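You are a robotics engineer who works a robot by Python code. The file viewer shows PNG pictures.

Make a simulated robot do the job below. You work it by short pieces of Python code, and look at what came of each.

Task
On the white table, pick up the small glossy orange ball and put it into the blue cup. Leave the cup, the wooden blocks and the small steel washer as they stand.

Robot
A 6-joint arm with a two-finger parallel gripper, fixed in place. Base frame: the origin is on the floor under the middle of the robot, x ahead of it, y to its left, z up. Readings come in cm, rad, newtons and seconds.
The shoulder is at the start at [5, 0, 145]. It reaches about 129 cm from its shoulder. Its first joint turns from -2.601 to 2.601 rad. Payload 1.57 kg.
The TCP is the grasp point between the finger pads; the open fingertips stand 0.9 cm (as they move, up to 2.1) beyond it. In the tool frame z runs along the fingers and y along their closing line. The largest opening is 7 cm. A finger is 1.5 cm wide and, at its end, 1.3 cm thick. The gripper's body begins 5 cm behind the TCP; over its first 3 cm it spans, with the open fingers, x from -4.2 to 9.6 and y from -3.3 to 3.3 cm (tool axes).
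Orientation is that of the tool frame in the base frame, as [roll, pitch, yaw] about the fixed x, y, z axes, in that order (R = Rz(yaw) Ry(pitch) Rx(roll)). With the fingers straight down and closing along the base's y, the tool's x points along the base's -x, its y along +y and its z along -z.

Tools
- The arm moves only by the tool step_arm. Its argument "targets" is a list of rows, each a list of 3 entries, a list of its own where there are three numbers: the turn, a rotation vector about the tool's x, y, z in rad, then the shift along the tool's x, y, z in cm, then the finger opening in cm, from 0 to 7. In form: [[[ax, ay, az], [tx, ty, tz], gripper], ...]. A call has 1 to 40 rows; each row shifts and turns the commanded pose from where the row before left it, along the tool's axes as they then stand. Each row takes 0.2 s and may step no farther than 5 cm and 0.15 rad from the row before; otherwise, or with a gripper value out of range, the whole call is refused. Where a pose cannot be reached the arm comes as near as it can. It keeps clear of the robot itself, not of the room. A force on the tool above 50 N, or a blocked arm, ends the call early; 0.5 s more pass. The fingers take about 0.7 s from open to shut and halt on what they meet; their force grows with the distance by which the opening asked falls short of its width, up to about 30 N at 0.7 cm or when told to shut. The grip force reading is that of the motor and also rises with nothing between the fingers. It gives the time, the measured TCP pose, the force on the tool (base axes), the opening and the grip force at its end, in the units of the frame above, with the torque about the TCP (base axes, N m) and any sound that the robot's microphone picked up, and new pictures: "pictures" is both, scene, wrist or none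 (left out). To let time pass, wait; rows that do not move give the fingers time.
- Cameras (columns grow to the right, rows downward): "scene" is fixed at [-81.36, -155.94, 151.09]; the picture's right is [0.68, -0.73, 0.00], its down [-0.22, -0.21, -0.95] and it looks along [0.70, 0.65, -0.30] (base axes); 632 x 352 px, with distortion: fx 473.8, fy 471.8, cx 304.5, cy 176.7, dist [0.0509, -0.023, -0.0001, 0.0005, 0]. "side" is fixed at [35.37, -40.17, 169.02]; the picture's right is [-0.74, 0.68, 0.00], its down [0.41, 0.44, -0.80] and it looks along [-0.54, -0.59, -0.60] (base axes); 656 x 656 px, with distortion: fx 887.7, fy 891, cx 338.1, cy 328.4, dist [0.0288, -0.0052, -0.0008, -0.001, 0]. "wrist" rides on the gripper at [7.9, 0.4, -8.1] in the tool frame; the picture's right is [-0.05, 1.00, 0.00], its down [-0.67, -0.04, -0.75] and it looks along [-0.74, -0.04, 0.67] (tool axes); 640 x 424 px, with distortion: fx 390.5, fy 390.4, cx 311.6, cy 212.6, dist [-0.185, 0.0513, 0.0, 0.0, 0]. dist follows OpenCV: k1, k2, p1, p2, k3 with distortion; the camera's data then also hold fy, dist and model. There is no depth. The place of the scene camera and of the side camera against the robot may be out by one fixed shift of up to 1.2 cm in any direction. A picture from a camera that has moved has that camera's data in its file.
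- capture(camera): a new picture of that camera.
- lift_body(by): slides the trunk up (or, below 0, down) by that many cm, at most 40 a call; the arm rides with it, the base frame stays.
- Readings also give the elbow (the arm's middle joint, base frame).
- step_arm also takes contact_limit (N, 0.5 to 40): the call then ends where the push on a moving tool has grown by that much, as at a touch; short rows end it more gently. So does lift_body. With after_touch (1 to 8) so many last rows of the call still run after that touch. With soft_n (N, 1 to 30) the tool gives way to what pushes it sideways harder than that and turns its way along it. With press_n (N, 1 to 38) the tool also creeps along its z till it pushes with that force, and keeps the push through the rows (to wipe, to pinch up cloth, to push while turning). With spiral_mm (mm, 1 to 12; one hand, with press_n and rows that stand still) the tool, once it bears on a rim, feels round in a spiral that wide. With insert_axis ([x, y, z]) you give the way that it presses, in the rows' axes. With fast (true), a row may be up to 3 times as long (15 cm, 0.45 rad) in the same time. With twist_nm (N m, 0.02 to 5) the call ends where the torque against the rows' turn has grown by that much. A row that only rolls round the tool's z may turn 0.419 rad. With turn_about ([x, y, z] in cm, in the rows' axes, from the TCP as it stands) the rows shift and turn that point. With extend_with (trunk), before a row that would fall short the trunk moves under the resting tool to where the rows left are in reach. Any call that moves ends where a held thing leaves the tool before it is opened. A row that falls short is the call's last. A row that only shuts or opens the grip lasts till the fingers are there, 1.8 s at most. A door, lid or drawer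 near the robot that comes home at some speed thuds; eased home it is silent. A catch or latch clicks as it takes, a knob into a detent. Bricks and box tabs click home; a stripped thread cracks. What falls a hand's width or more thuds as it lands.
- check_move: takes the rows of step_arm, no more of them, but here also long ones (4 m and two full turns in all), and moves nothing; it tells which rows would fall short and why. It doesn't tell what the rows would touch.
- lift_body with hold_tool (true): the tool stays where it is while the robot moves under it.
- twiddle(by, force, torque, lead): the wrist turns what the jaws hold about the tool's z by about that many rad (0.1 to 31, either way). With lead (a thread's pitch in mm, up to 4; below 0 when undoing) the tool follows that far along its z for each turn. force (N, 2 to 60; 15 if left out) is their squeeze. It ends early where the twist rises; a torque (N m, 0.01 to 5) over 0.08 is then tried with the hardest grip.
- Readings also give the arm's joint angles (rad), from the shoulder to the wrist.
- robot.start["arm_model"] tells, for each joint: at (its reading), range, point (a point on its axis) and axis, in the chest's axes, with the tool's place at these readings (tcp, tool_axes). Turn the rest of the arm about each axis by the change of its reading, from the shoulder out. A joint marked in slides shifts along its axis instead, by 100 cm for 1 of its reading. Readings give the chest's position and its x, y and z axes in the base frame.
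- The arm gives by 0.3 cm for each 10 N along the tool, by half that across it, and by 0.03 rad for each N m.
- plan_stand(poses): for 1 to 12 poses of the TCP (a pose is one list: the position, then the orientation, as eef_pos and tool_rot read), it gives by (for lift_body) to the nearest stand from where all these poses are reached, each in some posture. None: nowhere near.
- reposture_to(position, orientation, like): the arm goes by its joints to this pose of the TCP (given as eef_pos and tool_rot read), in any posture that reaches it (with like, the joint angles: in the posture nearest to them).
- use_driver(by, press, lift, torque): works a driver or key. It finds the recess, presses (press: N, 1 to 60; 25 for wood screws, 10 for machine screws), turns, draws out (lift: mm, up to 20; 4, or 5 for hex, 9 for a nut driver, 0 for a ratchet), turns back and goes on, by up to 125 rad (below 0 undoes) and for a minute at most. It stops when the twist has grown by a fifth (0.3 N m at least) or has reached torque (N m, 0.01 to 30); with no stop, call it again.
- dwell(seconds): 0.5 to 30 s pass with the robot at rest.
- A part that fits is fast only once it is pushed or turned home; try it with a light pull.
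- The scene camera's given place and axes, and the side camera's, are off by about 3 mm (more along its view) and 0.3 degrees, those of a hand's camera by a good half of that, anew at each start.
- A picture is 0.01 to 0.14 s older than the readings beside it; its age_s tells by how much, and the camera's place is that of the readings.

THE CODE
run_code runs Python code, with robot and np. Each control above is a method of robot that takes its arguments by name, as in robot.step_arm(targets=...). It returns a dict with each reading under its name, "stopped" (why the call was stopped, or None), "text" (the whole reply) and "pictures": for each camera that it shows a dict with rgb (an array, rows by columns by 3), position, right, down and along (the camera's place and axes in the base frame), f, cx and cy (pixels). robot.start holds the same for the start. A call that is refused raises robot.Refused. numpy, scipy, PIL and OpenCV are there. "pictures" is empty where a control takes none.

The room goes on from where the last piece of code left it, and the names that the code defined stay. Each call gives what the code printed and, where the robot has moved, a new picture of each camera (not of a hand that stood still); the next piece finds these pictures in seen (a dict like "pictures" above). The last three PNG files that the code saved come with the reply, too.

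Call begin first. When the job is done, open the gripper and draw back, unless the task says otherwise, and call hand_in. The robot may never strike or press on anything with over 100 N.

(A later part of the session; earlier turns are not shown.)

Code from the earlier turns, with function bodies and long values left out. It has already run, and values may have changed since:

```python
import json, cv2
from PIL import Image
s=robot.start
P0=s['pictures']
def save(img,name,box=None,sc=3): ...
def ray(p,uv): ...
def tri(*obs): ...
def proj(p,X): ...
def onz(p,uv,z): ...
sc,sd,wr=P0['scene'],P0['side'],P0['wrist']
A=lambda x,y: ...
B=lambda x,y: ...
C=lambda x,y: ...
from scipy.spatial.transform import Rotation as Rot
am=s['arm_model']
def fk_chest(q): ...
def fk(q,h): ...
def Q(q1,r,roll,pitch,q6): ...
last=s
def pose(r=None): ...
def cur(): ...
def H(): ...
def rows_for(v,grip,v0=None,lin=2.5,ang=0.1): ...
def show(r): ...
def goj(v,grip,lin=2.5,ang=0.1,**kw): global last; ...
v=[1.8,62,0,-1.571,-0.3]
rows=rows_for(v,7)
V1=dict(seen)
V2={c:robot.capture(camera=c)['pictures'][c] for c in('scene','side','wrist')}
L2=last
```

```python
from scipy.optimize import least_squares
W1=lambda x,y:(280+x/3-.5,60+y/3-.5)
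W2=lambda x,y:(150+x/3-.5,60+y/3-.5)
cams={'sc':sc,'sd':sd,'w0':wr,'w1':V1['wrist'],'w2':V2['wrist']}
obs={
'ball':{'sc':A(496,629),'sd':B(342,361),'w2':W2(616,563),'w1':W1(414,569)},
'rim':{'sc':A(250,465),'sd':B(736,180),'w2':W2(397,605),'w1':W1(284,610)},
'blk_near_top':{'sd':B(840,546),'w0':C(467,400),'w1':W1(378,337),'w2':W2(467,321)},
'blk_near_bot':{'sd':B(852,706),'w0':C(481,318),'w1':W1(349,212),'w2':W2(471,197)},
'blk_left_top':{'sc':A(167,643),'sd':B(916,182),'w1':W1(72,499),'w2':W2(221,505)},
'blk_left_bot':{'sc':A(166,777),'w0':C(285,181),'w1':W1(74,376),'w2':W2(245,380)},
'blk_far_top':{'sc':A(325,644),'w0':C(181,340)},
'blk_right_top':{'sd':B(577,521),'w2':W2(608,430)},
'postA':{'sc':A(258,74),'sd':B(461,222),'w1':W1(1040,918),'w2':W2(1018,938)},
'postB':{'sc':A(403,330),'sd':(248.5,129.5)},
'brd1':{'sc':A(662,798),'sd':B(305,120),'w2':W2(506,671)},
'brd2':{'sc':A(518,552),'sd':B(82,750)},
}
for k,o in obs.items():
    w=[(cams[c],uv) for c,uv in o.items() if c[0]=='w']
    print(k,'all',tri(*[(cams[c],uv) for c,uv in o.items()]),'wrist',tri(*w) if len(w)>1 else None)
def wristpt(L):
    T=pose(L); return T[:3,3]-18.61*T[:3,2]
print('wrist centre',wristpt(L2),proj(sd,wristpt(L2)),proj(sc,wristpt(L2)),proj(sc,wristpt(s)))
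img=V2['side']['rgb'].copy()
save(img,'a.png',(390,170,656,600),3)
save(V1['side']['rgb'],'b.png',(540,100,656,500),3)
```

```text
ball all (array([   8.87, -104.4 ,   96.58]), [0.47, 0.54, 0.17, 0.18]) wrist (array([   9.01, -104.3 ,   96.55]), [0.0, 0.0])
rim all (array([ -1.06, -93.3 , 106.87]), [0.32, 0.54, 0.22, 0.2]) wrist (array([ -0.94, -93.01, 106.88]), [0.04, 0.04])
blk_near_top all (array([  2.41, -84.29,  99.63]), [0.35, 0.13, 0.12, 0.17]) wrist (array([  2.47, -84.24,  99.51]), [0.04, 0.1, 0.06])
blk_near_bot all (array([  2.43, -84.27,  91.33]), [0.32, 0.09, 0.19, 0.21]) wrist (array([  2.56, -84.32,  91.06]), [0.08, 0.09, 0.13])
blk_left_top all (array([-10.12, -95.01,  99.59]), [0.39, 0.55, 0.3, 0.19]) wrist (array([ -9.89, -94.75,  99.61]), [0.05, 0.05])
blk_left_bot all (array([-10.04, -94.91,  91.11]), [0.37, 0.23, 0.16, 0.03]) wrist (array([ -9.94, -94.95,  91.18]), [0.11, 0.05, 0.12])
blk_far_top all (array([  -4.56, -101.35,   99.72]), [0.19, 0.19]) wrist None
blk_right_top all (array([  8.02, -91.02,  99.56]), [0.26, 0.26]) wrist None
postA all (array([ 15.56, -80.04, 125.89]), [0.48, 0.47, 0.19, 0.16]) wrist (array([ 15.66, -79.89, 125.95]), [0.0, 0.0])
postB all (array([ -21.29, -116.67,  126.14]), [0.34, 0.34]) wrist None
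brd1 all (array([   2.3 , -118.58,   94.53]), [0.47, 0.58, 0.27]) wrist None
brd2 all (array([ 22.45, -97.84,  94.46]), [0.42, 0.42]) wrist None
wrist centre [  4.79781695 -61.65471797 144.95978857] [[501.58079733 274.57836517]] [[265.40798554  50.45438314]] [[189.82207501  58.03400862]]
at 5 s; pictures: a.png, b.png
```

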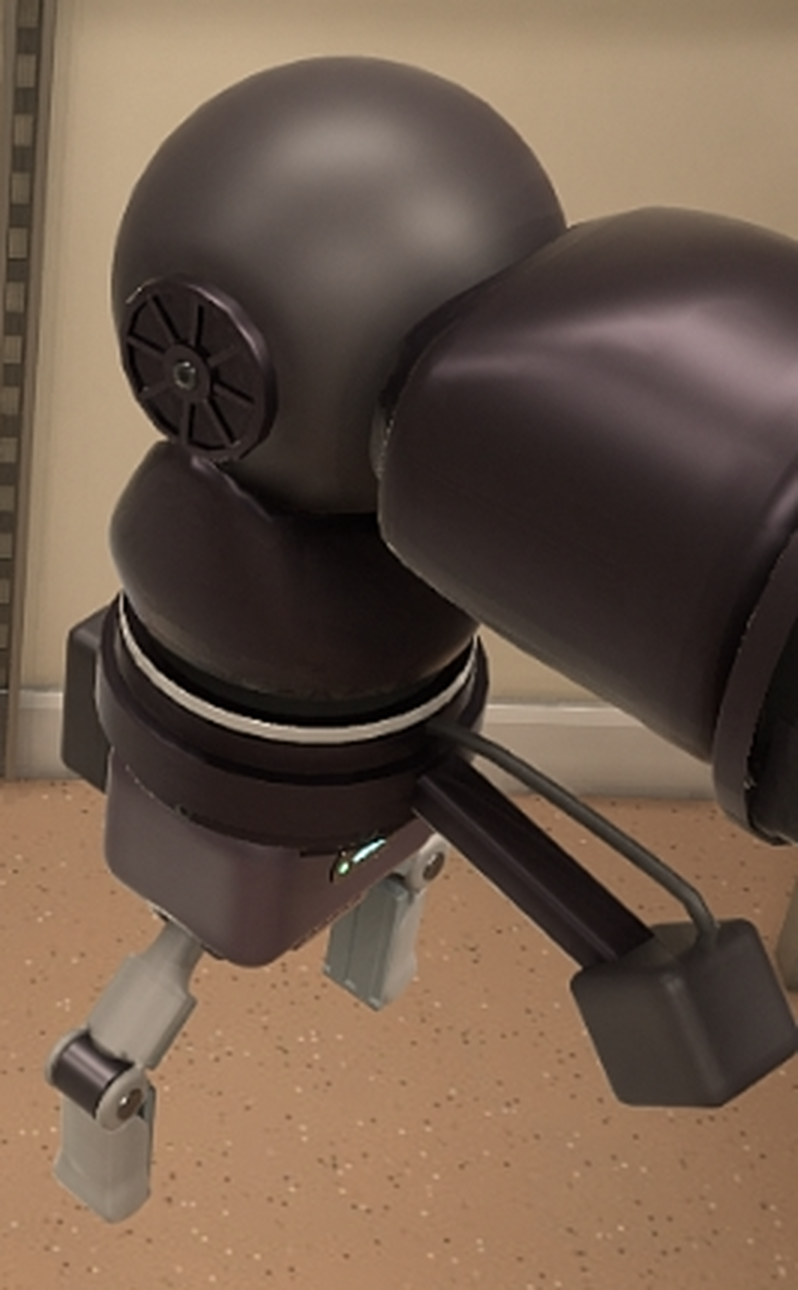

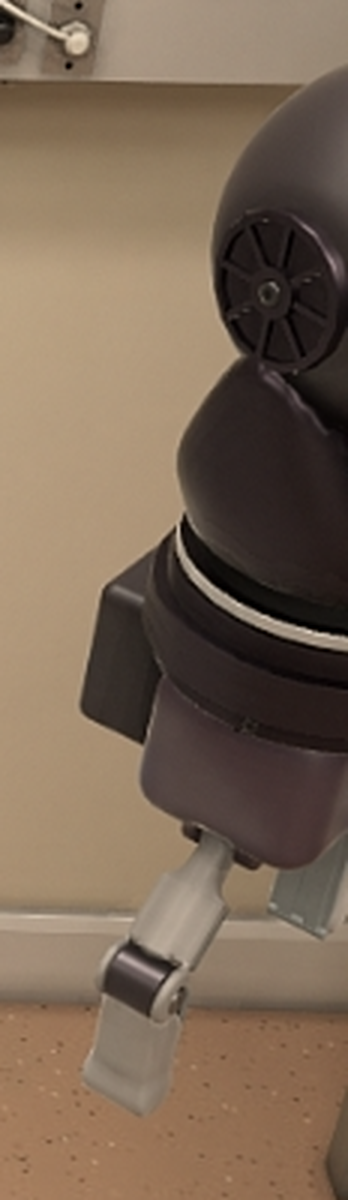

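```python
def adj(p,d):
    q=dict(p); R=Rot.from_rotvec(d[3:6]).as_matrix()
    q['position']=np.array(p['position'])+d[:3]
    for k in('right','down','along'): q[k]=R@np.array(p[k])
    return q
def adjw(p,d):
    B_=np.stack([p['right'],p['down'],p['along']],1)
    return adj(p,np.r_[B_@d[:3],B_@d[3:]])
fixed=[('sd',wristpt(L2),(503.5,264.5)),('sc',wristpt(L2),(265.1,50.7)),('sc',wristpt(s),(189.1,57.5))]
def bundle():
    global X,CC,dsc,dsd,dw
    names=list(obs)
    x0=np.r_[np.zeros(21),np.concatenate([tri(*[(cams[c],uv) for c,uv in obs[k].items()])[0] for k in names])]
    def mk(x):
        return {c:(adj(p,x[0:6]+np.r_[x[18:21],0,0,0]) if c=='sc' else adj(p,x[6:12]+np.r_[x[18:21],0,0,0]) if c=='sd' else adjw(p,x[12:18])) for c,p in cams.items()}
    def res(x):
        cc=mk(x);r=[]
        for i,k in enumerate(names):
            for c,uv in obs[k].items(): r+=list((proj(cc[c],x[21+3*i:24+3*i])[0]-uv)/(1.5 if c=='sd' else .8))
        for c,Xp,uv in fixed: r+=list((proj(cc[c],Xp)[0]-uv)/(3 if c=='sd' else .8))
        sg=np.r_[[.3]*3,[.005]*3,[.3]*3,[.005]*3,[.18]*3,[.003]*3,[.6]*3]
        return np.r_[r,x[:21]/sg]
    o=least_squares(res,x0,loss='soft_l1'); x=o.x
    X={k:x[21+3*i:24+3*i] for i,k in enumerate(names)}; CC=mk(x); dw=x[12:18]
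    print('cost',o.cost,x[:21].round(3))
    for k in names: print(k,X[k].round(2),{c:(proj(CC[c],X[k])[0]-uv).round(1).tolist() for c,uv in obs[k].items()})
bundle()
SC,SD=CC['sc'],CC['sd']
u=X['postA']-X['postB'];u[2]=0;print(np.linalg.norm(u));u/=np.linalg.norm(u);nn=np.array([u[1],-u[0],0]);print(u,nn)
def onplane(p,uv,P,n):
    o,d=ray(p,uv);return o+d*((P-o)@n)/(d@n)
def fr(P): return np.array([(P-X['postA'])@u,(P-X['postA'])@nn,P[2]]).round(2)
face=X['postA']-1.27*nn
for nm,uv in dict(bar_bot=(930,802),bar_bot2=(560,917),bar_slot=(937,835),bar_top_near=(945,868),brk_bot=(887,716),brk_out=(836,812)).items():
    print(nm,fr(onplane(CC['w1'],W1(*uv),face,nn)))
print('ball',fr(X['ball']),'rim',fr(X['rim']))
# arm outline
Cc=lambda x,y:(100+x/5-.5,y/5-.5)
Aa=lambda x,y:(20+x/5-.5,y/5-.5)
def armfr(L,P):
    q1=L['joint angles'][0]; d=np.array([np.cos(q1),-np.sin(q1),0]); l=np.array([-d[1],d[0],0]); D=P-wristpt(L)
    return np.array([D@d,D@l,D[2]]).round(2)
def armtri(uv0,uv2):
    ob=[]
    for L,uv in((s,uv0),(L2,uv2)):
        o,d=ray(SC,uv); ob.append((armfr(L,o).astype(float),(armfr(L,o+1000*d)-armfr(L,o))/1000))
    A_=np.zeros((3,3));b=np.zeros(3)
    for o,d in ob:
        M=np.eye(3)-np.outer(d,d);A_+=M;b+=M@o
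    return np.linalg.solve(A_,b).round(2)
print('rail post top',armtri(Aa(778,100),Cc(662,112)))
print('flange top',armtri(Aa(795,183),Cc(700,178)))
print('last section top near corner', onplane(SC,Cc(640,196),wristpt(L2)+np.array([-3,0,0]),np.array([1,0,0]))-wristpt(L2))
```

```text
cost 5.923143091360333 [ 0.073  0.022  0.03  -0.002 -0.008  0.    -0.051 -0.035 -0.123  0.002
 -0.001 -0.001  0.021  0.012  0.076 -0.001  0.001 -0.001  0.084 -0.052
 -0.406]
ball [   9.06 -104.29   96.64] {'sc': [0.1, -0.0], 'sd': [0.0, 0.2], 'w2': [-0.1, -0.0], 'w1': [0.0, 0.0]}
rim [ -0.87 -93.18 106.86] {'sc': [-0.1, 0.3], 'sd': [0.7, 0.6], 'w2': [0.2, 0.6], 'w1': [-0.0, -0.1]}
blk_near_top [  2.52 -84.21  99.58] {'sd': [0.3, -0.6], 'w0': [-0.3, 0.5], 'w1': [-0.2, -0.9], 'w2': [0.2, 0.0]}
blk_near_bot [  2.55 -84.23  91.25] {'sd': [-1.1, -0.6], 'w0': [0.5, 0.0], 'w1': [-0.6, -0.4], 'w2': [0.3, 0.3]}
blk_left_top [ -9.86 -94.89  99.6 ] {'sc': [0.2, -0.2], 'sd': [-0.2, 0.8], 'w1': [-0.2, 0.4], 'w2': [-0.1, -0.3]}
blk_left_bot [ -9.86 -94.97  91.24] {'sc': [0.1, -0.4], 'w0': [0.1, -0.5], 'w1': [-0.2, -0.1], 'w2': [0.5, 0.4]}
blk_far_top [  -4.23 -101.44   99.76] {'sc': [-0.0, 0.0], 'w0': [-0.0, 0.0]}
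blk_right_top [  8.16 -90.65  99.65] {'sd': [-0.0, -0.4], 'w2': [0.1, -0.1]}
postA [ 15.71 -79.94 125.93] {'sc': [0.2, -0.7], 'sd': [0.1, 0.4], 'w1': [-0.1, 0.0], 'w2': [-0.0, -0.0]}
postB [ -20.66 -116.17  125.83] {'sc': [0.1, -0.0], 'sd': [0.1, 0.1]}
brd1 [   2.58 -118.37   94.55] {'sc': [0.0, 0.1], 'sd': [0.3, 0.2], 'w2': [0.1, 0.2]}
brd2 [ 22.85 -97.56  94.55] {'sc': [-0.1, 0.0], 'sd': [-0.1, -0.1]}
51.33620970070567
[0.70843814 0.70577291 0.        ] [ 0.70577291 -0.70843814  0.        ]
bar_bot [ -1.28  -1.27 122.48]
bar_bot2 [-12.74  -1.27 122.16]
bar_slot [ -1.45  -1.27 123.4 ]
bar_top_near [ -1.59  -1.27 124.31]
brk_bot [ -1.44  -1.27 119.7 ]
brk_out [ -3.76  -1.27 121.83]
ball [-21.89  12.56  96.64] rim [-21.09  -2.31 106.86]
rail post top [-13.19   0.13   7.25]
flange top [-10.05   0.04   3.86]
last section top near corner [-3.         11.40787983  2.86338101]
at 5 s; pictures: none, as the robot has not moved
```

```python
last=robot.step_arm(targets=[[[0,0,0],[0,0,0],3.4]]*3,pictures='both');show(last)
V3={c:robot.capture(camera=c)['pictures'][c] for c in('scene','side','wrist')}; L3=last
save(V3['side']['rgb'],'a.png',(390,420,656,620),4)
save(V3['wrist']['rgb'],'b.png',(80,80,560,424),2.5)
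save(V2['side']['rgb'],'c.png',(390,420,656,620),4)
```

```text
{'stopped': None, 'time_s': 6.6, 'eef_pos': [4.71, -61.57, 126.35], 'tool_rot': [-3.141, -0.004, 1.565], 'wrist_force': [0.5, 0.1, 0.5], 'finger_gap': 3.37, 'grasp_force': 0.0, 'joint angles': [1.574, 0.0, 0.061, 0.075, -0.003, -1.574, 0.002], 'chest position': [-0.11, 0.04, 144.99]}
at 7 s; pictures: scene, wrist, side, a.png, b.png, c.png
```

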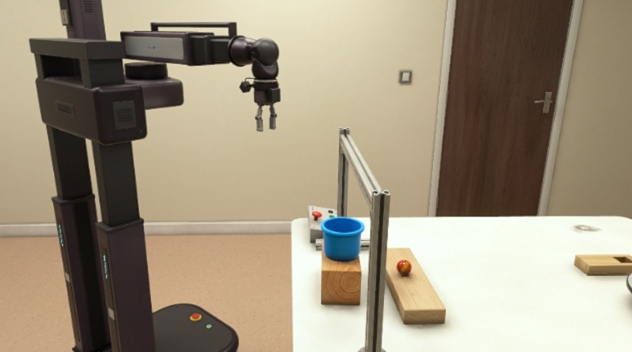

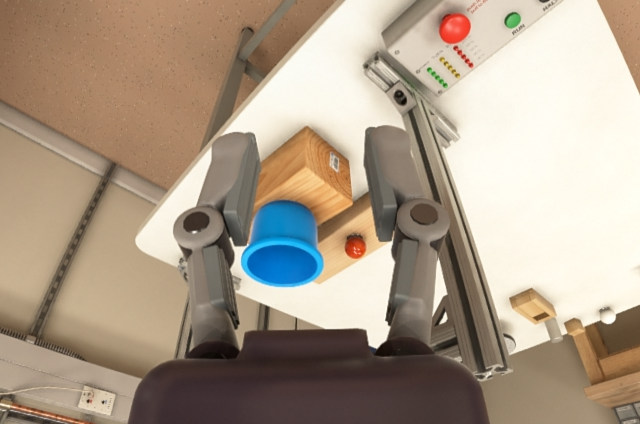

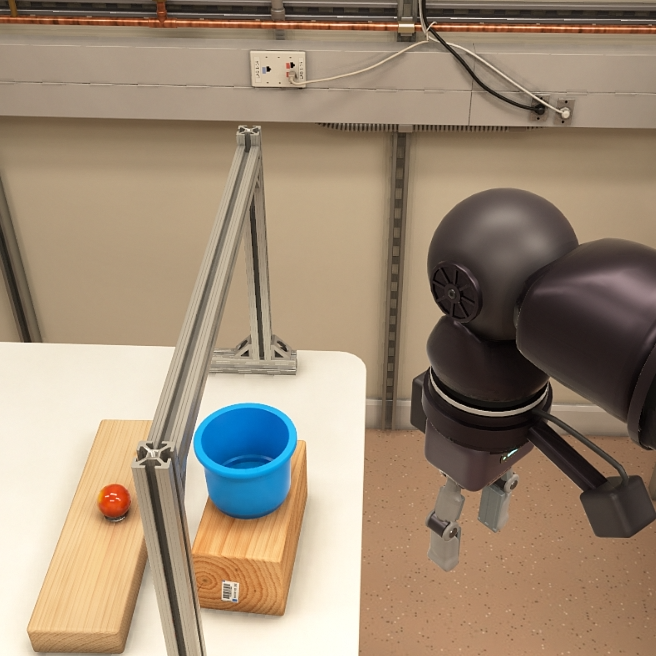

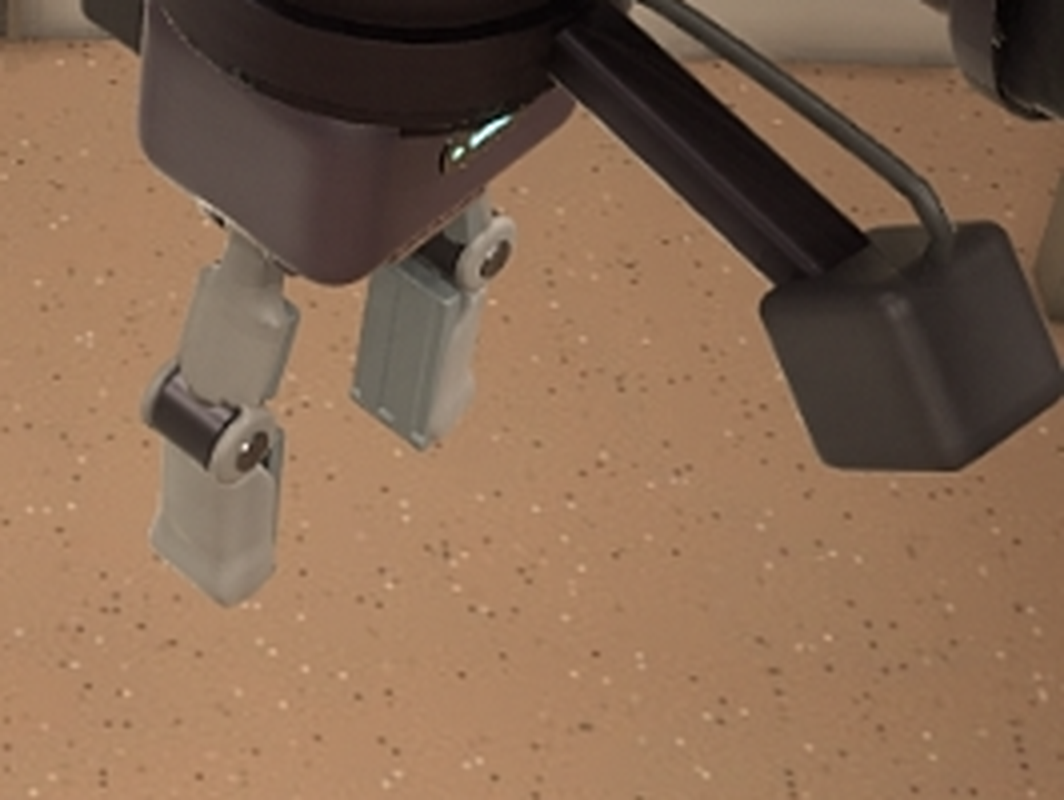

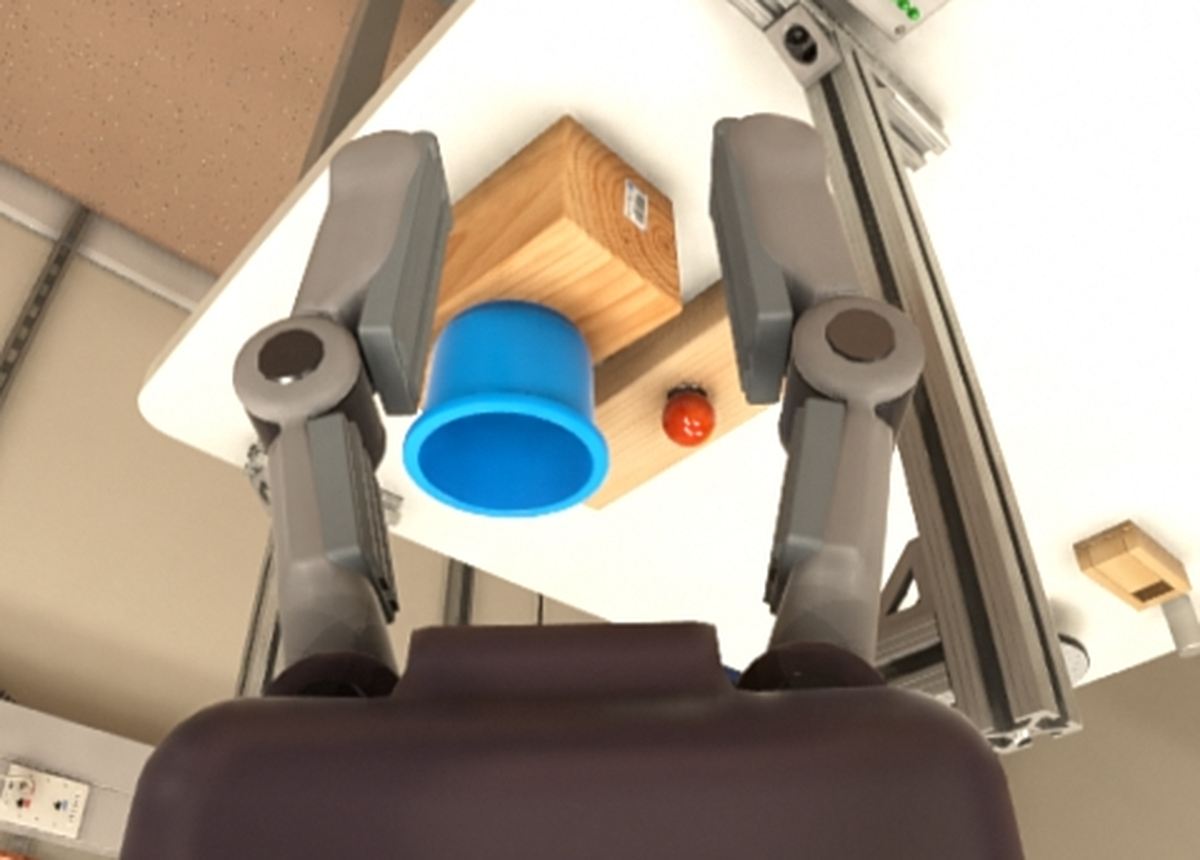

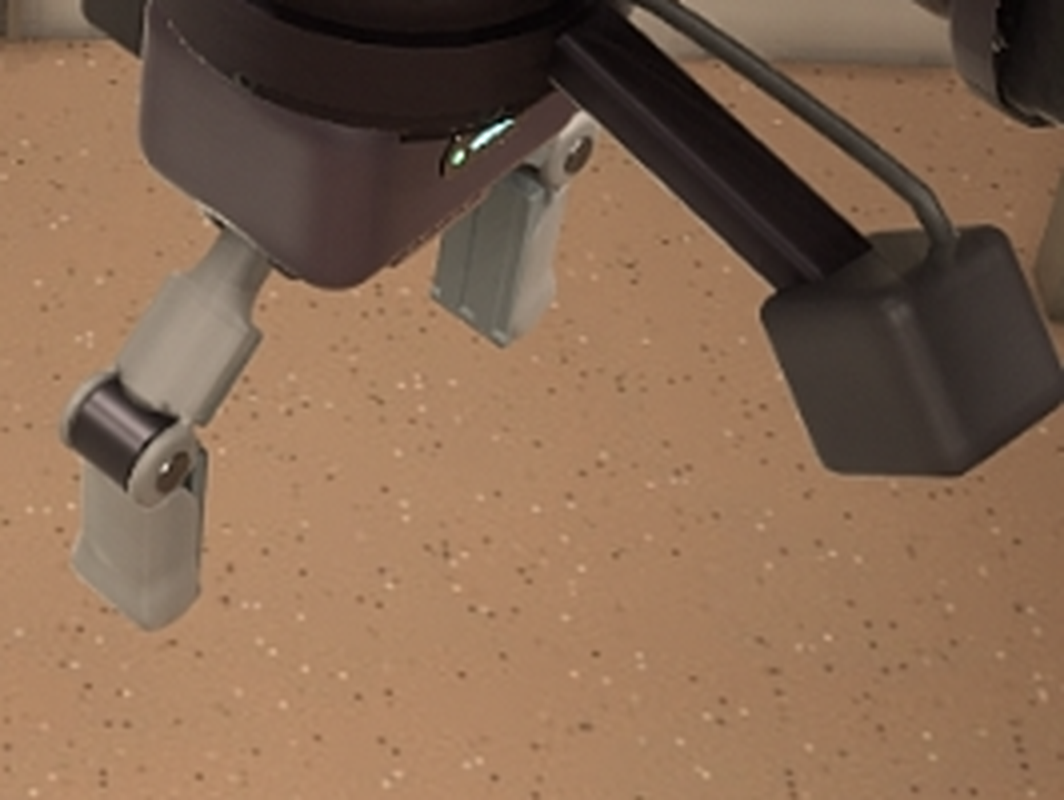

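```python
def totool(L,P): T=pose(L); return (T[:3,:3].T@(np.array(P)-T[:3,3])).round(2)
S4=lambda x,y:(390+x/4-.5,420+y/4-.5)
W3=lambda x,y:(80+x/2.5-.5,80+y/2.5-.5)
w3=adjw(V3['wrist'],dw); w2=CC['w2']
print('knuckle 3.4', totool(L3,tri((SD,S4(253,450)),(w3,W3(861,333)))[0]), totool(L3,tri((SD,S4(493,258)),(w3,W3(290,355)))[0]))
print('knuckle 7', totool(L2,tri((SD,S4(174,470)),(w2,W2(1077,560)))[0]))
T=pose(L3)
for nm,uv in dict(tipL=(432,133),tipR=(720,120),padendL=(390,325),padendR=(757,312),knoutL=(233,375),knoutR=(925,350),outL=(333,160),outR=(822,130)).items():
    print(nm,totool(L3,onplane(w3,W3(*uv),T[:3,3]+.75*T[:3,0],T[:3,0])))
print('tip by side', totool(L3,tri((SD,S4(424,449)),(w3,W3(432,133)))[0]))
# ball diameter, cup radii
def width(p,a,b,P): 
    o,d1=ray(p,a);_,d2=ray(p,b); return 2*np.sin(np.arccos(d1@d2)/2)*np.linalg.norm(P-o)
print('ball d',width(SD,B(292,361),B(392,361),X['ball']),width(w2,W2(584,563),W2(648,563),X['ball']))
print('cup',width(w2,W2(273,605),W2(521,608),X['rim']),width(w2,W2(291,610),W2(503,612),X['rim']),width(SD,B(582,180),B(891,180),X['rim']),width(SD,B(603,180),B(868,180),X['rim']))
print('board', onz(SD,B(360,755),94.55), onz(SD,B(82,750),94.55))

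def sbox(P,c,ax,hw):
    d=np.abs((P-c)@np.array(ax).T)-hw
    return np.linalg.norm(np.maximum(d,0),axis=1)+np.minimum(d.max(1),0)
ez=np.array([0,0,1.]);AX=[u,nn,ez];PA=X['postA']*[1,1,0]
def fbox(P,u0,u1,n0,n1,z0,z1): return sbox(P,PA+u*(u0+u1)/2+nn*(n0+n1)/2+ez*(z0+z1)/2,AX,np.array([u1-u0,n1-n0,z1-z0])/2)
bc=(X['blk_near_top']+X['blk_left_top']+X['blk_far_top']+X['blk_right_top'])/4
bu=X['blk_near_top']-X['blk_left_top'];bu[2]=0;bu/=np.linalg.norm(bu)
CUP=X['rim'].copy()
def ring(P,r0,r1,z0,z1):
    rr=np.linalg.norm(P[:,:2]-CUP[:2],axis=1)
    d=np.stack([np.abs(rr-(r0+r1)/2)-(r1-r0)/2,np.abs(P[:,2]-(z0+z1)/2)-(z1-z0)/2],1)
    return np.linalg.norm(np.maximum(d,0),axis=1)+np.minimum(d.max(1),0)
def env(P):
    return dict(table=np.maximum(P[:,2]-91.25,-12-(P-PA)@nn),
      post=fbox(P,-1.3,1.3,-1.3,1.3,91,126), bar=fbox(P,-52,0,-1.3,1.3,121.8,124.6), brk=fbox(P,-3.9,0,-1.3,1.3,119.3,122),
      foot=fbox(P,-1.3,1.3,-7,7,91,96.5), ctrl=fbox(P,1.5,22,-10,0,91,101),
      block=sbox(P,np.r_[bc[:2],95.45],[bu,[bu[1],-bu[0],0],ez],np.array([8.3,4.35,4.25])),
      board=fbox(P,-36.7,-7.3,9,18.1,91,94.6),
      cup=np.minimum.reduce([ring(P,4.15,5.15,106.2,107.2),ring(P,4.0,4.5,99.6,107),ring(P,-4.4,4.4,99.6,100.3)]))
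def grid(x,y,z,st=.8):
    g=[np.linspace(a,b,max(2,int(np.ceil((b-a)/st))+1)) for a,b in(x,y,z)]
    G=np.stack(np.meshgrid(*g,indexing='ij'),-1); m=np.ones(G.shape[:3],bool); m[1:-1,1:-1,1:-1]=False
    return G[m]
def cyl(rs,zs,n=28):
    a=np.arange(n)*2*np.pi/n
    return np.concatenate([np.stack([r*np.cos(a),r*np.sin(a),0*a+z],1) for r,z in zip(rs,zs)])
camR=np.array([[-0.0526,0.9986,0],[-.6667,-.0353,-.7445],[-.7435,-.0391,.6676]])
HAND=np.concatenate([cyl([3.6]*10,np.linspace(-16,-8,10)),grid((-2.5,2.5),(-3.3,3.3),(-8,-5)),grid((-4.2,-2),(-2,2),(-9.6,-5.7))])
CAM=np.concatenate([grid((-1.4,1.4),(-1.4,1.4),(-2.7,0.1))@camR+[7.9,.4,-8.1],grid((3,9.5),(-.3,1),(-11.8,-8.8))])
def tipz(g): return np.interp(g,[0,2,3.4,5,7],[2.1,2.05,1.9,1.6,.9])
def FING(g):
    t=tipz(g);a=np.concatenate([grid((-.75,.75),(g/2,g/2+1.3),(t-3.2,t),.5),grid((-.9,.9),(g/2+.3,g/2+1.75),(t-3.8,t-2.4),.5)])
    return np.concatenate([a,a*[1,-1,1]])
th=np.linspace(0,np.pi,14);SPH=cyl(3.85*np.sin(th),3.85*np.cos(th))
BOOM=np.concatenate([cyl(np.linspace(3.2,4.15,9),np.linspace(-3,-10.6,9))[:,[2,0,1]],grid((-36,-10),(-3.3,3.3),(-3.3,3.3),1.1),grid((-36,-12),(-1.2,1.2),(3,7.9),1.2)])
def parts(v,h,g):
    T=fk(Q(*v),h);R=T[:3,:3];p=T[:3,3];w=p-18.61*R[:,2]
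    d=np.array([np.cos(v[0]),-np.sin(v[0]),0]);Bm=np.stack([d,[-d[1],d[0],0],ez])
    return dict(fing=FING(g)@R.T+p,hand=HAND@R.T+p,cam=CAM@R.T+p,wrist=SPH+w,boom=BOOM@Bm+w)
def clear(v,h,g,n=4,skip=()):
    out=[]
    for k,P in parts(v,h,g).items():
        for e,d in env(P).items():
            if (k,e) not in skip: out.append((round(float(d.min()),2),k,e))
    return sorted(out)[:n]
def overlay(p,img,v,h,g,name,box=None,scl=2):
    im=cv2.resize(img,None,fx=scl,fy=scl,interpolation=cv2.INTER_CUBIC)
    for (k,P),col in zip(parts(v,h,g).items(),[(0,255,0),(255,255,0),(255,0,255),(0,255,255),(255,0,0)]):
        for x,y in (proj(p,P)+.5)*scl:
            if 0<=x<im.shape[1] and 0<=y<im.shape[0]: cv2.circle(im,(int(x),int(y)),1,col,-1)
    im=Image.fromarray(im)
    if box: im=im.crop([b*scl for b in box])
    im.save(name)
overlay(SD,V3['side']['rgb'],cur(),H(),3.4,'a.png',(380,160,656,620),3)
overlay(SC,V3['scene']['rgb'],cur(),H(),3.4,'b.png',(150,0,320,150),7)
```

```text
knuckle 3.4 [ 0.78  2.73 -1.8 ] [ 0.67 -2.91 -1.73]
knuckle 7 [ 0.84  4.52 -2.93]
tipL [ 0.75 -1.86  1.71]
tipR [0.75 1.68 1.74]
padendL [ 0.75 -1.94 -1.5 ]
padendR [ 0.75  1.75 -1.47]
knoutL [ 0.75 -3.46 -2.1 ]
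knoutR [ 0.75  3.32 -2.04]
outL [ 0.75 -3.04  1.26]
outR [0.75 2.9  1.49]
tip by side [ 0.6  -1.9   1.96]
ball d 3.440951625657735 3.4274426209746593
cup 10.160997288892895 8.691113743253094 10.099174502378022 8.664172017034904
board [ 16.51 -91.42  94.55] [ 22.84 -97.55  94.55]
at 7 s; pictures: a.png, b.png
```

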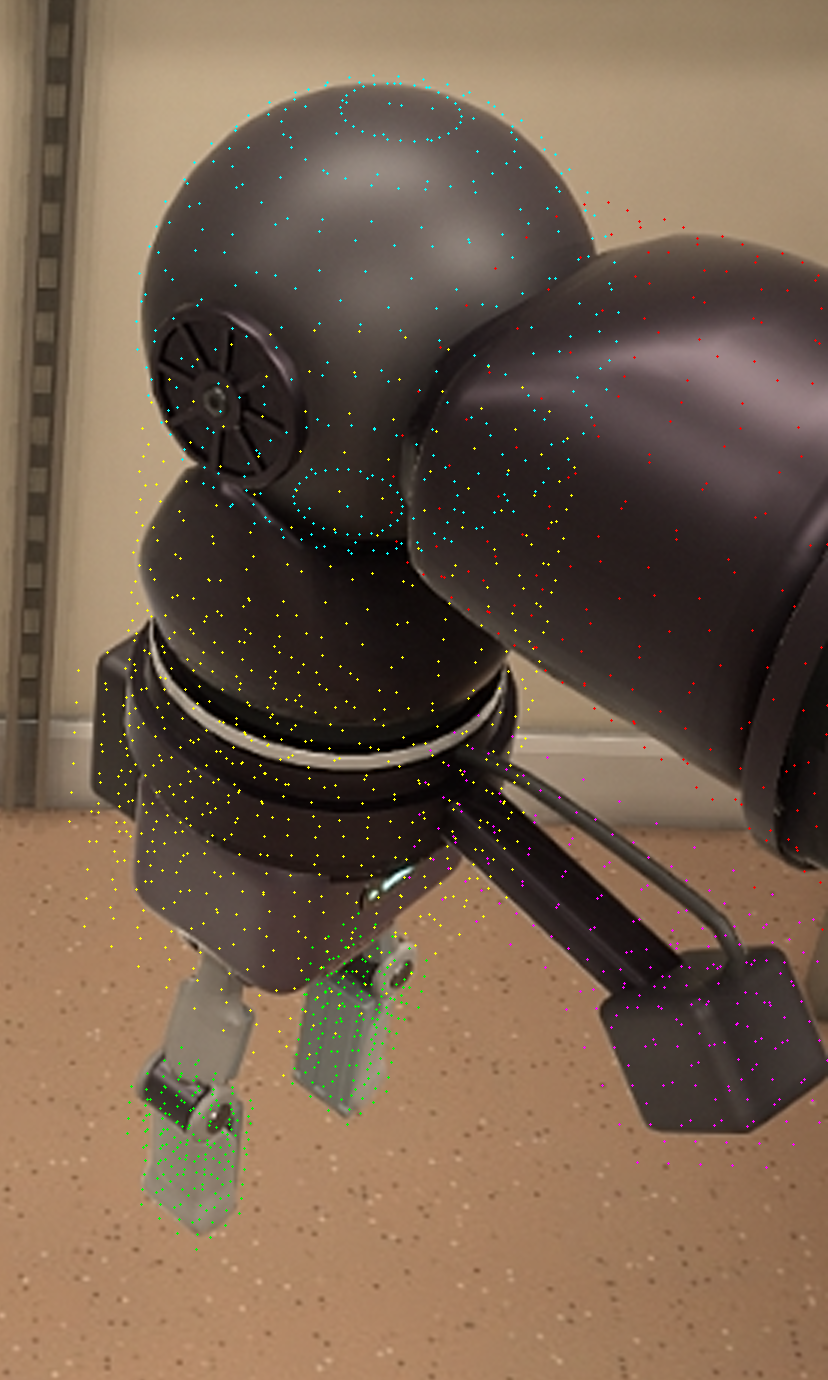

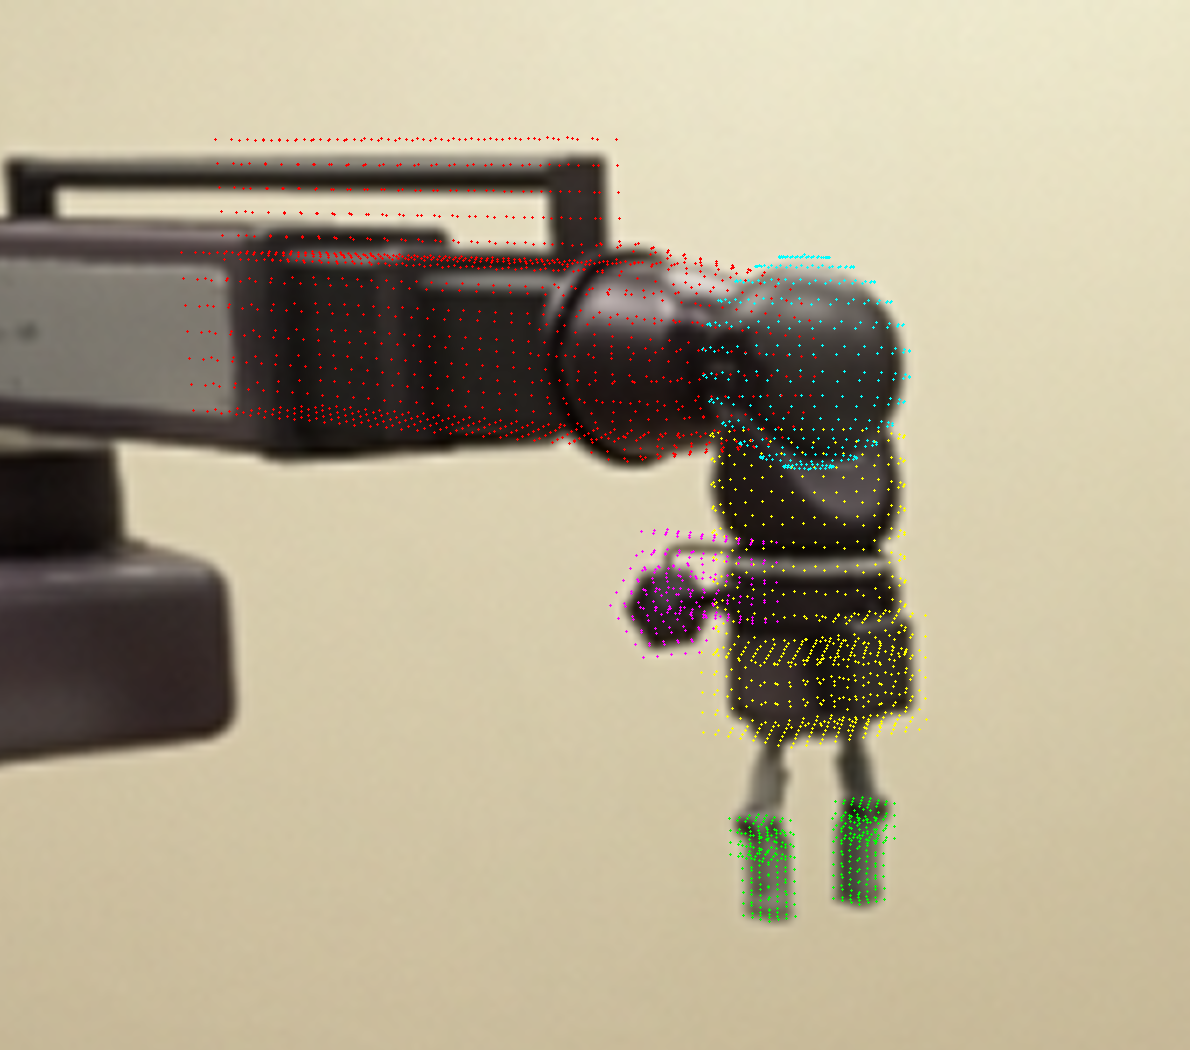

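```python
BALL=X['ball'].copy()
def ik(Pt,zdir,q6,off=0.6):
    zdir=np.array(zdir)/np.linalg.norm(zdir)
    def f(x):
        T=fk(Q(*x[:4],q6),x[4]); return np.r_[T[:3,3]+off*T[:3,2]-Pt,20*(T[:3,2]-zdir)]
    o=least_squares(f,[1.55,90,0,-1,113]); return np.r_[o.x[:4],q6],o.x[4]
def zd(tilt,az): # az: 0 = toward -y, + toward +x
    t,a=np.radians([tilt,az]); return np.array([np.sin(t)*np.sin(a),-np.sin(t)*np.cos(a),-np.cos(t)])
for tilt in(20,25,30,35,40,45):
  for az in(-8,0,8,16):
    best=None
    for q6 in(-2.95,2.95):
        v,h=ik(BALL,zd(tilt,az),q6); T=fk(Q(*v),h)
        if best is None or abs(T[2,1])<abs(best[2]): best=(v,h,T[2,1])
    v,h,yz=best
    print(tilt,az,v.round(2),round(h,1),'yz',round(yz,2),clear(v,h,5.5,3,skip=[('fing','board')]),clear(v,h+2,5.5,2,skip=[('fing','board')]))
```

```text
20 -8 [ 1.520e+00  9.789e+01 -7.000e-02 -1.230e+00 -2.950e+00] 114.8 yz 0.0 [(-0.79, 'boom', 'bar'), (1.31, 'boom', 'brk'), (1.5, 'boom', 'post')] [(-0.97, 'boom', 'bar'), (-0.01, 'boom', 'brk')]
20 0 [ 1.530e+00  9.778e+01 -1.000e-02 -1.220e+00 -2.950e+00] 114.8 yz -0.05 [(-0.79, 'boom', 'bar'), (1.4, 'boom', 'brk'), (2.25, 'boom', 'post')] [(-0.99, 'boom', 'bar'), (0.51, 'boom', 'brk')]
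20 8 [ 1.540e+00  9.781e+01  4.000e-02 -1.220e+00  2.950e+00] 114.8 yz 0.03 [(-0.65, 'boom', 'bar'), (1.77, 'boom', 'brk'), (2.93, 'hand', 'cup')] [(-0.65, 'boom', 'bar'), (1.19, 'boom', 'brk')]
20 16 [ 1.550e+00  9.798e+01  9.000e-02 -1.230e+00  2.950e+00] 114.8 yz -0.03 [(-0.24, 'boom', 'bar'), (2.3, 'boom', 'brk'), (2.54, 'hand', 'cup')] [(-0.24, 'boom', 'bar'), (1.9, 'boom', 'brk')]
25 -8 [ 1.520e+00  9.637e+01 -9.000e-02 -1.140e+00 -2.950e+00] 114.2 yz 0.01 [(-0.15, 'boom', 'bar'), (1.32, 'boom', 'post'), (1.42, 'boom', 'brk')] [(-0.81, 'boom', 'bar'), (-0.05, 'boom', 'brk')]
25 0 [ 1.530e+00  9.624e+01 -2.000e-02 -1.130e+00 -2.950e+00] 114.2 yz -0.06 [(-0.06, 'boom', 'bar'), (1.97, 'boom', 'brk'), (2.25, 'boom', 'post')] [(-0.06, 'boom', 'bar'), (0.29, 'boom', 'brk')]
25 8 [ 1.540e+00  9.628e+01  5.000e-02 -1.140e+00  2.950e+00] 114.1 yz 0.03 [(0.57, 'boom', 'bar'), (2.19, 'hand', 'cup'), (2.31, 'boom', 'brk')] [(0.57, 'boom', 'bar'), (1.24, 'boom', 'brk')]
25 16 [ 1.55 96.48  0.12 -1.15  2.95] 114.1 yz -0.04 [(1.08, 'boom', 'bar'), (1.63, 'hand', 'cup'), (2.94, 'boom', 'brk')] [(1.08, 'boom', 'bar'), (1.94, 'hand', 'cup')]
30 -8 [ 1.51 94.91 -0.11 -1.06 -2.95] 113.4 yz 0.02 [(0.63, 'boom', 'bar'), (1.05, 'boom', 'post'), (1.21, 'boom', 'brk')] [(0.11, 'boom', 'bar'), (0.72, 'boom', 'brk')]
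30 0 [ 1.530e+00  9.475e+01 -2.000e-02 -1.050e+00 -2.950e+00] 113.4 yz -0.07 [(1.17, 'boom', 'bar'), (2.15, 'boom', 'post'), (2.24, 'hand', 'cup')] [(0.88, 'boom', 'brk'), (1.0, 'boom', 'bar')]
30 8 [ 1.54e+00  9.48e+01  6.00e-02 -1.05e+00  2.95e+00] 113.4 yz 0.03 [(1.38, 'hand', 'cup'), (1.85, 'boom', 'bar'), (3.07, 'boom', 'brk')] [(1.6, 'boom', 'brk'), (1.75, 'boom', 'bar')]
30 16 [ 1.56 95.05  0.15 -1.07  2.95] 113.4 yz -0.06 [(0.67, 'hand', 'cup'), (2.43, 'boom', 'bar'), (2.73, 'wrist', 'cup')] [(1.46, 'hand', 'cup'), (2.35, 'boom', 'bar')]
35 -8 [ 1.51 93.53 -0.14 -0.97 -2.95] 112.5 yz 0.03 [(0.78, 'boom', 'post'), (1.06, 'boom', 'brk'), (1.82, 'boom', 'bar')] [(0.78, 'boom', 'post'), (0.99, 'boom', 'bar')]
35 0 [ 1.530e+00  9.334e+01 -3.000e-02 -9.600e-01 -2.950e+00] 112.5 yz -0.08 [(1.73, 'hand', 'cup'), (2.09, 'boom', 'post'), (2.36, 'boom', 'brk')] [(1.65, 'boom', 'brk'), (2.0, 'boom', 'bar')]
35 8 [ 1.540e+00  9.339e+01  8.000e-02 -9.600e-01  2.950e+00] 112.5 yz 0.03 [(0.73, 'hand', 'cup'), (2.29, 'wrist', 'cup'), (3.13, 'hand', 'block')] [(1.36, 'hand', 'cup'), (2.25, 'boom', 'brk')]
35 16 [ 1.56 93.68  0.18 -0.98  2.95] 112.5 yz -0.08 [(-0.01, 'hand', 'cup'), (1.67, 'wrist', 'cup'), (2.45, 'boom', 'cup')] [(0.69, 'hand', 'cup'), (3.28, 'boom', 'brk')]
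40 -8 [ 1.51 92.22 -0.17 -0.89 -2.95] 111.5 yz 0.05 [(0.61, 'boom', 'post'), (1.82, 'boom', 'brk'), (2.67, 'hand', 'cup')] [(0.61, 'boom', 'post'), (1.82, 'boom', 'brk')]
40 0 [ 1.530e+00  9.201e+01 -4.000e-02 -8.700e-01 -2.950e+00] 111.5 yz -0.09 [(1.41, 'hand', 'cup'), (1.67, 'boom', 'post'), (2.61, 'wrist', 'cup')] [(1.67, 'boom', 'post'), (1.75, 'hand', 'cup')]
40 8 [ 1.55 92.07  0.1  -0.88  2.95] 111.5 yz 0.03 [(0.13, 'hand', 'cup'), (1.41, 'wrist', 'cup'), (2.44, 'hand', 'block')] [(0.72, 'hand', 'cup'), (3.01, 'boom', 'post')]
40 16 [ 1.56 92.4   0.22 -0.9   2.95] 111.5 yz -0.1 [(-0.36, 'hand', 'cup'), (0.65, 'wrist', 'cup'), (1.75, 'boom', 'cup')] [(-0.12, 'hand', 'cup'), (2.47, 'wrist', 'cup')]
45 -8 [ 1.51 91.02 -0.2  -0.81 -2.95] 110.3 yz 0.07 [(-0.34, 'boom', 'post'), (2.64, 'hand', 'cup'), (2.76, 'hand', 'block')] [(-0.34, 'boom', 'post'), (2.59, 'boom', 'brk')]
45 0 [ 1.530e+00  9.078e+01 -4.000e-02 -7.900e-01 -2.950e+00] 110.3 yz -0.09 [(1.14, 'boom', 'post'), (1.21, 'hand', 'cup'), (2.09, 'wrist', 'cup')] [(1.14, 'boom', 'post'), (1.43, 'hand', 'cup')]
45 8 [ 1.55 90.85  0.11 -0.79  2.95] 110.3 yz 0.02 [(-0.2, 'hand', 'cup'), (0.69, 'wrist', 'cup'), (1.68, 'hand', 'block')] [(0.26, 'hand', 'cup'), (2.16, 'wrist', 'cup')]
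45 16 [ 1.57 91.21  0.27 -0.82  2.95] 110.3 yz -0.13 [(-0.39, 'hand', 'cup'), (-0.38, 'wrist', 'cup'), (1.32, 'hand', 'block')] [(-0.34, 'hand', 'cup'), (1.35, 'wrist', 'cup')]
at 7 s; pictures: none, as the robot has not moved
```

```python
def pathcheck(W,g,n=12,skip=()):
    for (v0,h0),(v1,h1) in zip(W,W[1:]):
        v0,v1=np.array(v0,float),np.array(v1,float); best={}
        for t in np.linspace(0,1,n+1):
            for d,k,e in clear(v0+(v1-v0)*t,h0+(h1-h0)*t,g,6,skip):
                if d<best.get((k,e),(99,))[0]: best[(k,e)]=(d,round(float(t),2))
        print(v1.round(3),round(h1,1),sorted([(a[0],a[1],k) for k,a in best.items()])[:4])
vg,hg=ik(BALL,zd(32,2),-2.97); print(vg,hg,fk(Q(*vg),hg)[2,1],clear(vg,hg,5.5,6))
W=[(cur(),145),([1.57,55,0,-.25,-1.57],145),([1.57,55,0,-.25,-1.57],115),([1.57,75,0,-.25,-1.57],115),([1.56,91,0,-.25,-1.57],115),
   ([1.54,92,0,-.4,-1.9],115),([1.535,92,0,-.7,-2.97],115),([1.535,92,0,-.7,-2.97],hg+1),(vg+[0,0,0,.12,0],hg+1),(vg,hg)]
pathcheck(W,3.4,n=20)
```

```text
[ 1.53121995e+00  9.41700744e+01 -2.71602725e-03 -1.01232819e+00
 -2.97000000e+00] 113.03081541684703 -0.08762202941216518 [(0.6, 'fing', 'board'), (1.78, 'hand', 'cup'), (1.89, 'boom', 'bar'), (2.45, 'boom', 'post'), (2.62, 'boom', 'brk'), (3.44, 'wrist', 'cup')]
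[ 1.57 55.    0.   -0.25 -1.57] 145 [(11.46, 0.65, ('fing', 'post')), (11.97, 0.6, ('fing', 'bar')), (13.11, 0.55, ('fing', 'brk')), (15.34, 0.3, ('hand', 'post'))]
[ 1.57 55.    0.   -0.25 -1.57] 115 [(7.16, 1.0, ('fing', 'ctrl')), (8.69, 1.0, ('hand', 'ctrl')), (8.76, 0.6, ('fing', 'bar')), (8.76, 0.7, ('fing', 'brk'))]
[ 1.57 75.    0.   -0.25 -1.57] 115 [(0.02, 0.95, ('fing', 'cup')), (1.94, 1.0, ('hand', 'cup')), (4.08, 1.0, ('cam', 'cup')), (4.63, 0.6, ('hand', 'post'))]
[ 1.56 91.    0.   -0.25 -1.57] 115 [(-0.04, 0.05, ('fing', 'cup')), (1.13, 0.15, ('hand', 'cup')), (3.03, 0.2, ('cam', 'cup')), (3.05, 0.8, ('wrist', 'bar'))]
[ 1.54 92.    0.   -0.4  -1.9 ] 115 [(1.65, 1.0, ('boom', 'brk')), (2.6, 1.0, ('boom', 'post')), (3.05, 0.0, ('wrist', 'bar')), (3.16, 0.0, ('hand', 'cup'))]
[ 1.535 92.     0.    -0.7   -2.97 ] 115 [(1.37, 1.0, ('boom', 'brk')), (2.23, 1.0, ('boom', 'post')), (2.39, 1.0, ('hand', 'cup')), (3.24, 0.0, ('wrist', 'bar'))]
[ 1.535 92.     0.    -0.7   -2.97 ] 114.0 [(1.37, 0.0, ('boom', 'brk')), (1.93, 1.0, ('hand', 'cup')), (2.23, 0.0, ('boom', 'post')), (3.24, 0.0, ('boom', 'bar'))]
[ 1.531e+00  9.417e+01 -3.000e-03 -8.920e-01 -2.970e+00] 114.0 [(1.62, 1.0, ('boom', 'bar')), (1.93, 0.0, ('hand', 'cup')), (2.13, 0.95, ('boom', 'brk')), (2.23, 0.0, ('boom', 'post'))]
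[ 1.531e+00  9.417e+01 -3.000e-03 -1.012e+00 -2.970e+00] 113.0 [(0.29, 1.0, ('fing', 'board')), (1.62, 0.0, ('boom', 'bar')), (1.78, 1.0, ('hand', 'cup')), (2.13, 0.0, ('boom', 'brk'))]
at 7 s; pictures: none, as the robot has not moved
```

```python
W=[(cur(),145),([1.555,55,0,-.12,-1.75],145),([1.555,55,0,-.12,-1.75],114.8),([1.555,75,0,-.12,-1.75],114.8),([1.555,91,0,-.12,-1.75],114.8),
   ([1.55,92.5,0,-.35,-1.9],114.8),([1.542,92.5,0,-.6,-2.97],114.8),([1.542,92.5,0,-.6,-2.97],114),([1.534,93,0,-.75,-2.97],114),(vg+[0,-.5,0,.12,0],114),(vg,hg)]
pathcheck(W,3.4,n=20)
print(robot.check_move(targets=rows_for(W[1][0],3.4))['text'])
```

```text
[ 1.555 55.     0.    -0.12  -1.75 ] 145 [(10.83, 0.6, ('fing', 'post')), (11.41, 0.55, ('fing', 'bar')), (12.64, 0.5, ('fing', 'brk')), (15.1, 0.3, ('hand', 'post'))]
[ 1.555 55.     0.    -0.12  -1.75 ] 114.8 [(7.55, 0.7, ('fing', 'bar')), (7.55, 0.8, ('fing', 'brk')), (7.7, 0.65, ('fing', 'post')), (8.7, 1.0, ('fing', 'ctrl'))]
[ 1.555 75.     0.    -0.12  -1.75 ] 114.8 [(2.23, 1.0, ('fing', 'cup')), (3.14, 0.6, ('hand', 'post')), (3.37, 1.0, ('hand', 'cup')), (4.11, 0.8, ('hand', 'brk'))]
[ 1.555 91.     0.    -0.12  -1.75 ] 114.8 [(2.22, 0.05, ('fing', 'cup')), (2.88, 0.3, ('hand', 'cup')), (2.91, 1.0, ('boom', 'brk')), (3.25, 0.8, ('wrist', 'bar'))]
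[ 1.55 92.5   0.   -0.35 -1.9 ] 114.8 [(2.47, 1.0, ('boom', 'brk')), (3.25, 0.0, ('wrist', 'bar')), (3.26, 1.0, ('hand', 'cup')), (3.45, 0.3, ('boom', 'post'))]
[ 1.542 92.5    0.    -0.6   -2.97 ] 114.8 [(1.97, 1.0, ('boom', 'brk')), (2.46, 1.0, ('hand', 'cup')), (3.0, 1.0, ('boom', 'post')), (3.39, 0.0, ('wrist', 'bar'))]
[ 1.542 92.5    0.    -0.6   -2.97 ] 114 [(1.97, 0.0, ('boom', 'brk')), (1.99, 1.0, ('hand', 'cup')), (3.0, 0.0, ('boom', 'post')), (3.43, 0.0, ('boom', 'bar'))]
[ 1.534 93.     0.    -0.75  -2.97 ] 114 [(1.99, 0.0, ('hand', 'cup')), (2.22, 1.0, ('boom', 'brk')), (2.63, 1.0, ('boom', 'bar')), (2.68, 1.0, ('boom', 'post'))]
[ 1.531e+00  9.367e+01 -3.000e-03 -8.920e-01 -2.970e+00] 114 [(1.99, 1.0, ('boom', 'bar')), (2.16, 0.4, ('hand', 'cup')), (2.2, 0.4, ('boom', 'brk')), (2.43, 1.0, ('boom', 'post'))]
[ 1.531e+00  9.417e+01 -3.000e-03 -1.012e+00 -2.970e+00] 113.0 [(0.29, 1.0, ('fing', 'board')), (1.78, 1.0, ('hand', 'cup')), (1.86, 0.55, ('boom', 'bar')), (2.21, 0.0, ('boom', 'brk'))]
every row is in reach
at 7 s; pictures: scene, wrist, side
```

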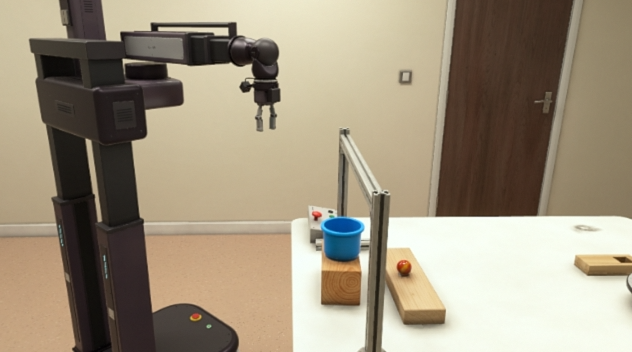

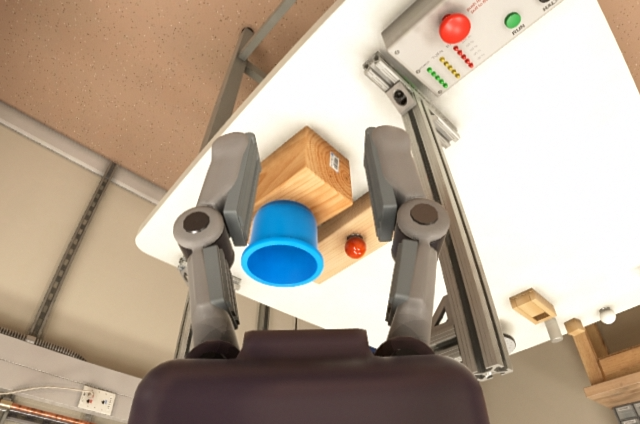

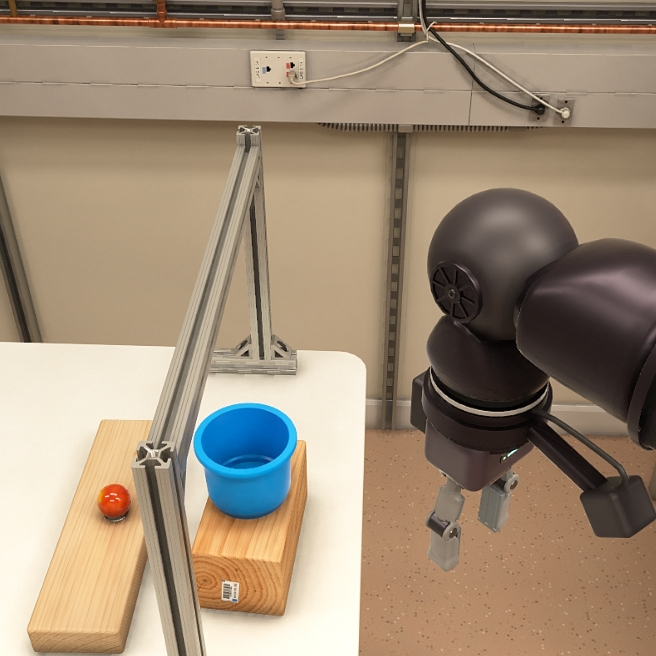

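```python
def goh(h,**kw):
    global last
    last=robot.lift_body(by=float(h-H()),**kw); show(last); return last
goj([1.555,55,0,-.12,-1.75],3.4)
goh(114.8)
print(cur(),clear(cur(),H(),3.4))
```

```text
{'stopped': None, 'time_s': 11.8, 'eef_pos': [5.87, -73.58, 142.64], 'tool_rot': [-1.694, -0.178, -3.108], 'wrist_force': [0.2, -0.6, -0.4], 'finger_gap': 3.37, 'grasp_force': 0.0, 'joint angles': [1.559, 0.0, 0.028, 0.042, -0.01, -0.122, -1.74], 'chest position': [-0.12, 0.03, 144.99]}
cur [ 1.5590e+00  5.5004e+01 -1.0000e-02 -1.2200e-01 -1.7400e+00] fk err [-0.05  0.1  -0.02]
{'stopped': None, 'time_s': 15.6, 'eef_pos': [5.85, -73.54, 112.43], 'tool_rot': [-1.693, -0.177, -3.108], 'wrist_force': [-0.7, 0.1, 0.0], 'finger_gap': 3.37, 'grasp_force': 0.1, 'joint angles': [1.559, 0.0, 0.028, 0.042, -0.012, -0.12, -1.738], 'chest position': [-0.13, -0.01, 114.81]}
[ 1.5590e+00  5.5004e+01 -1.2000e-02 -1.2000e-01 -1.7380e+00] [(7.97, 'fing', 'post'), (8.83, 'fing', 'ctrl'), (8.86, 'fing', 'brk'), (9.36, 'hand', 'ctrl')]
at 16 s; pictures: scene, wrist, side
```

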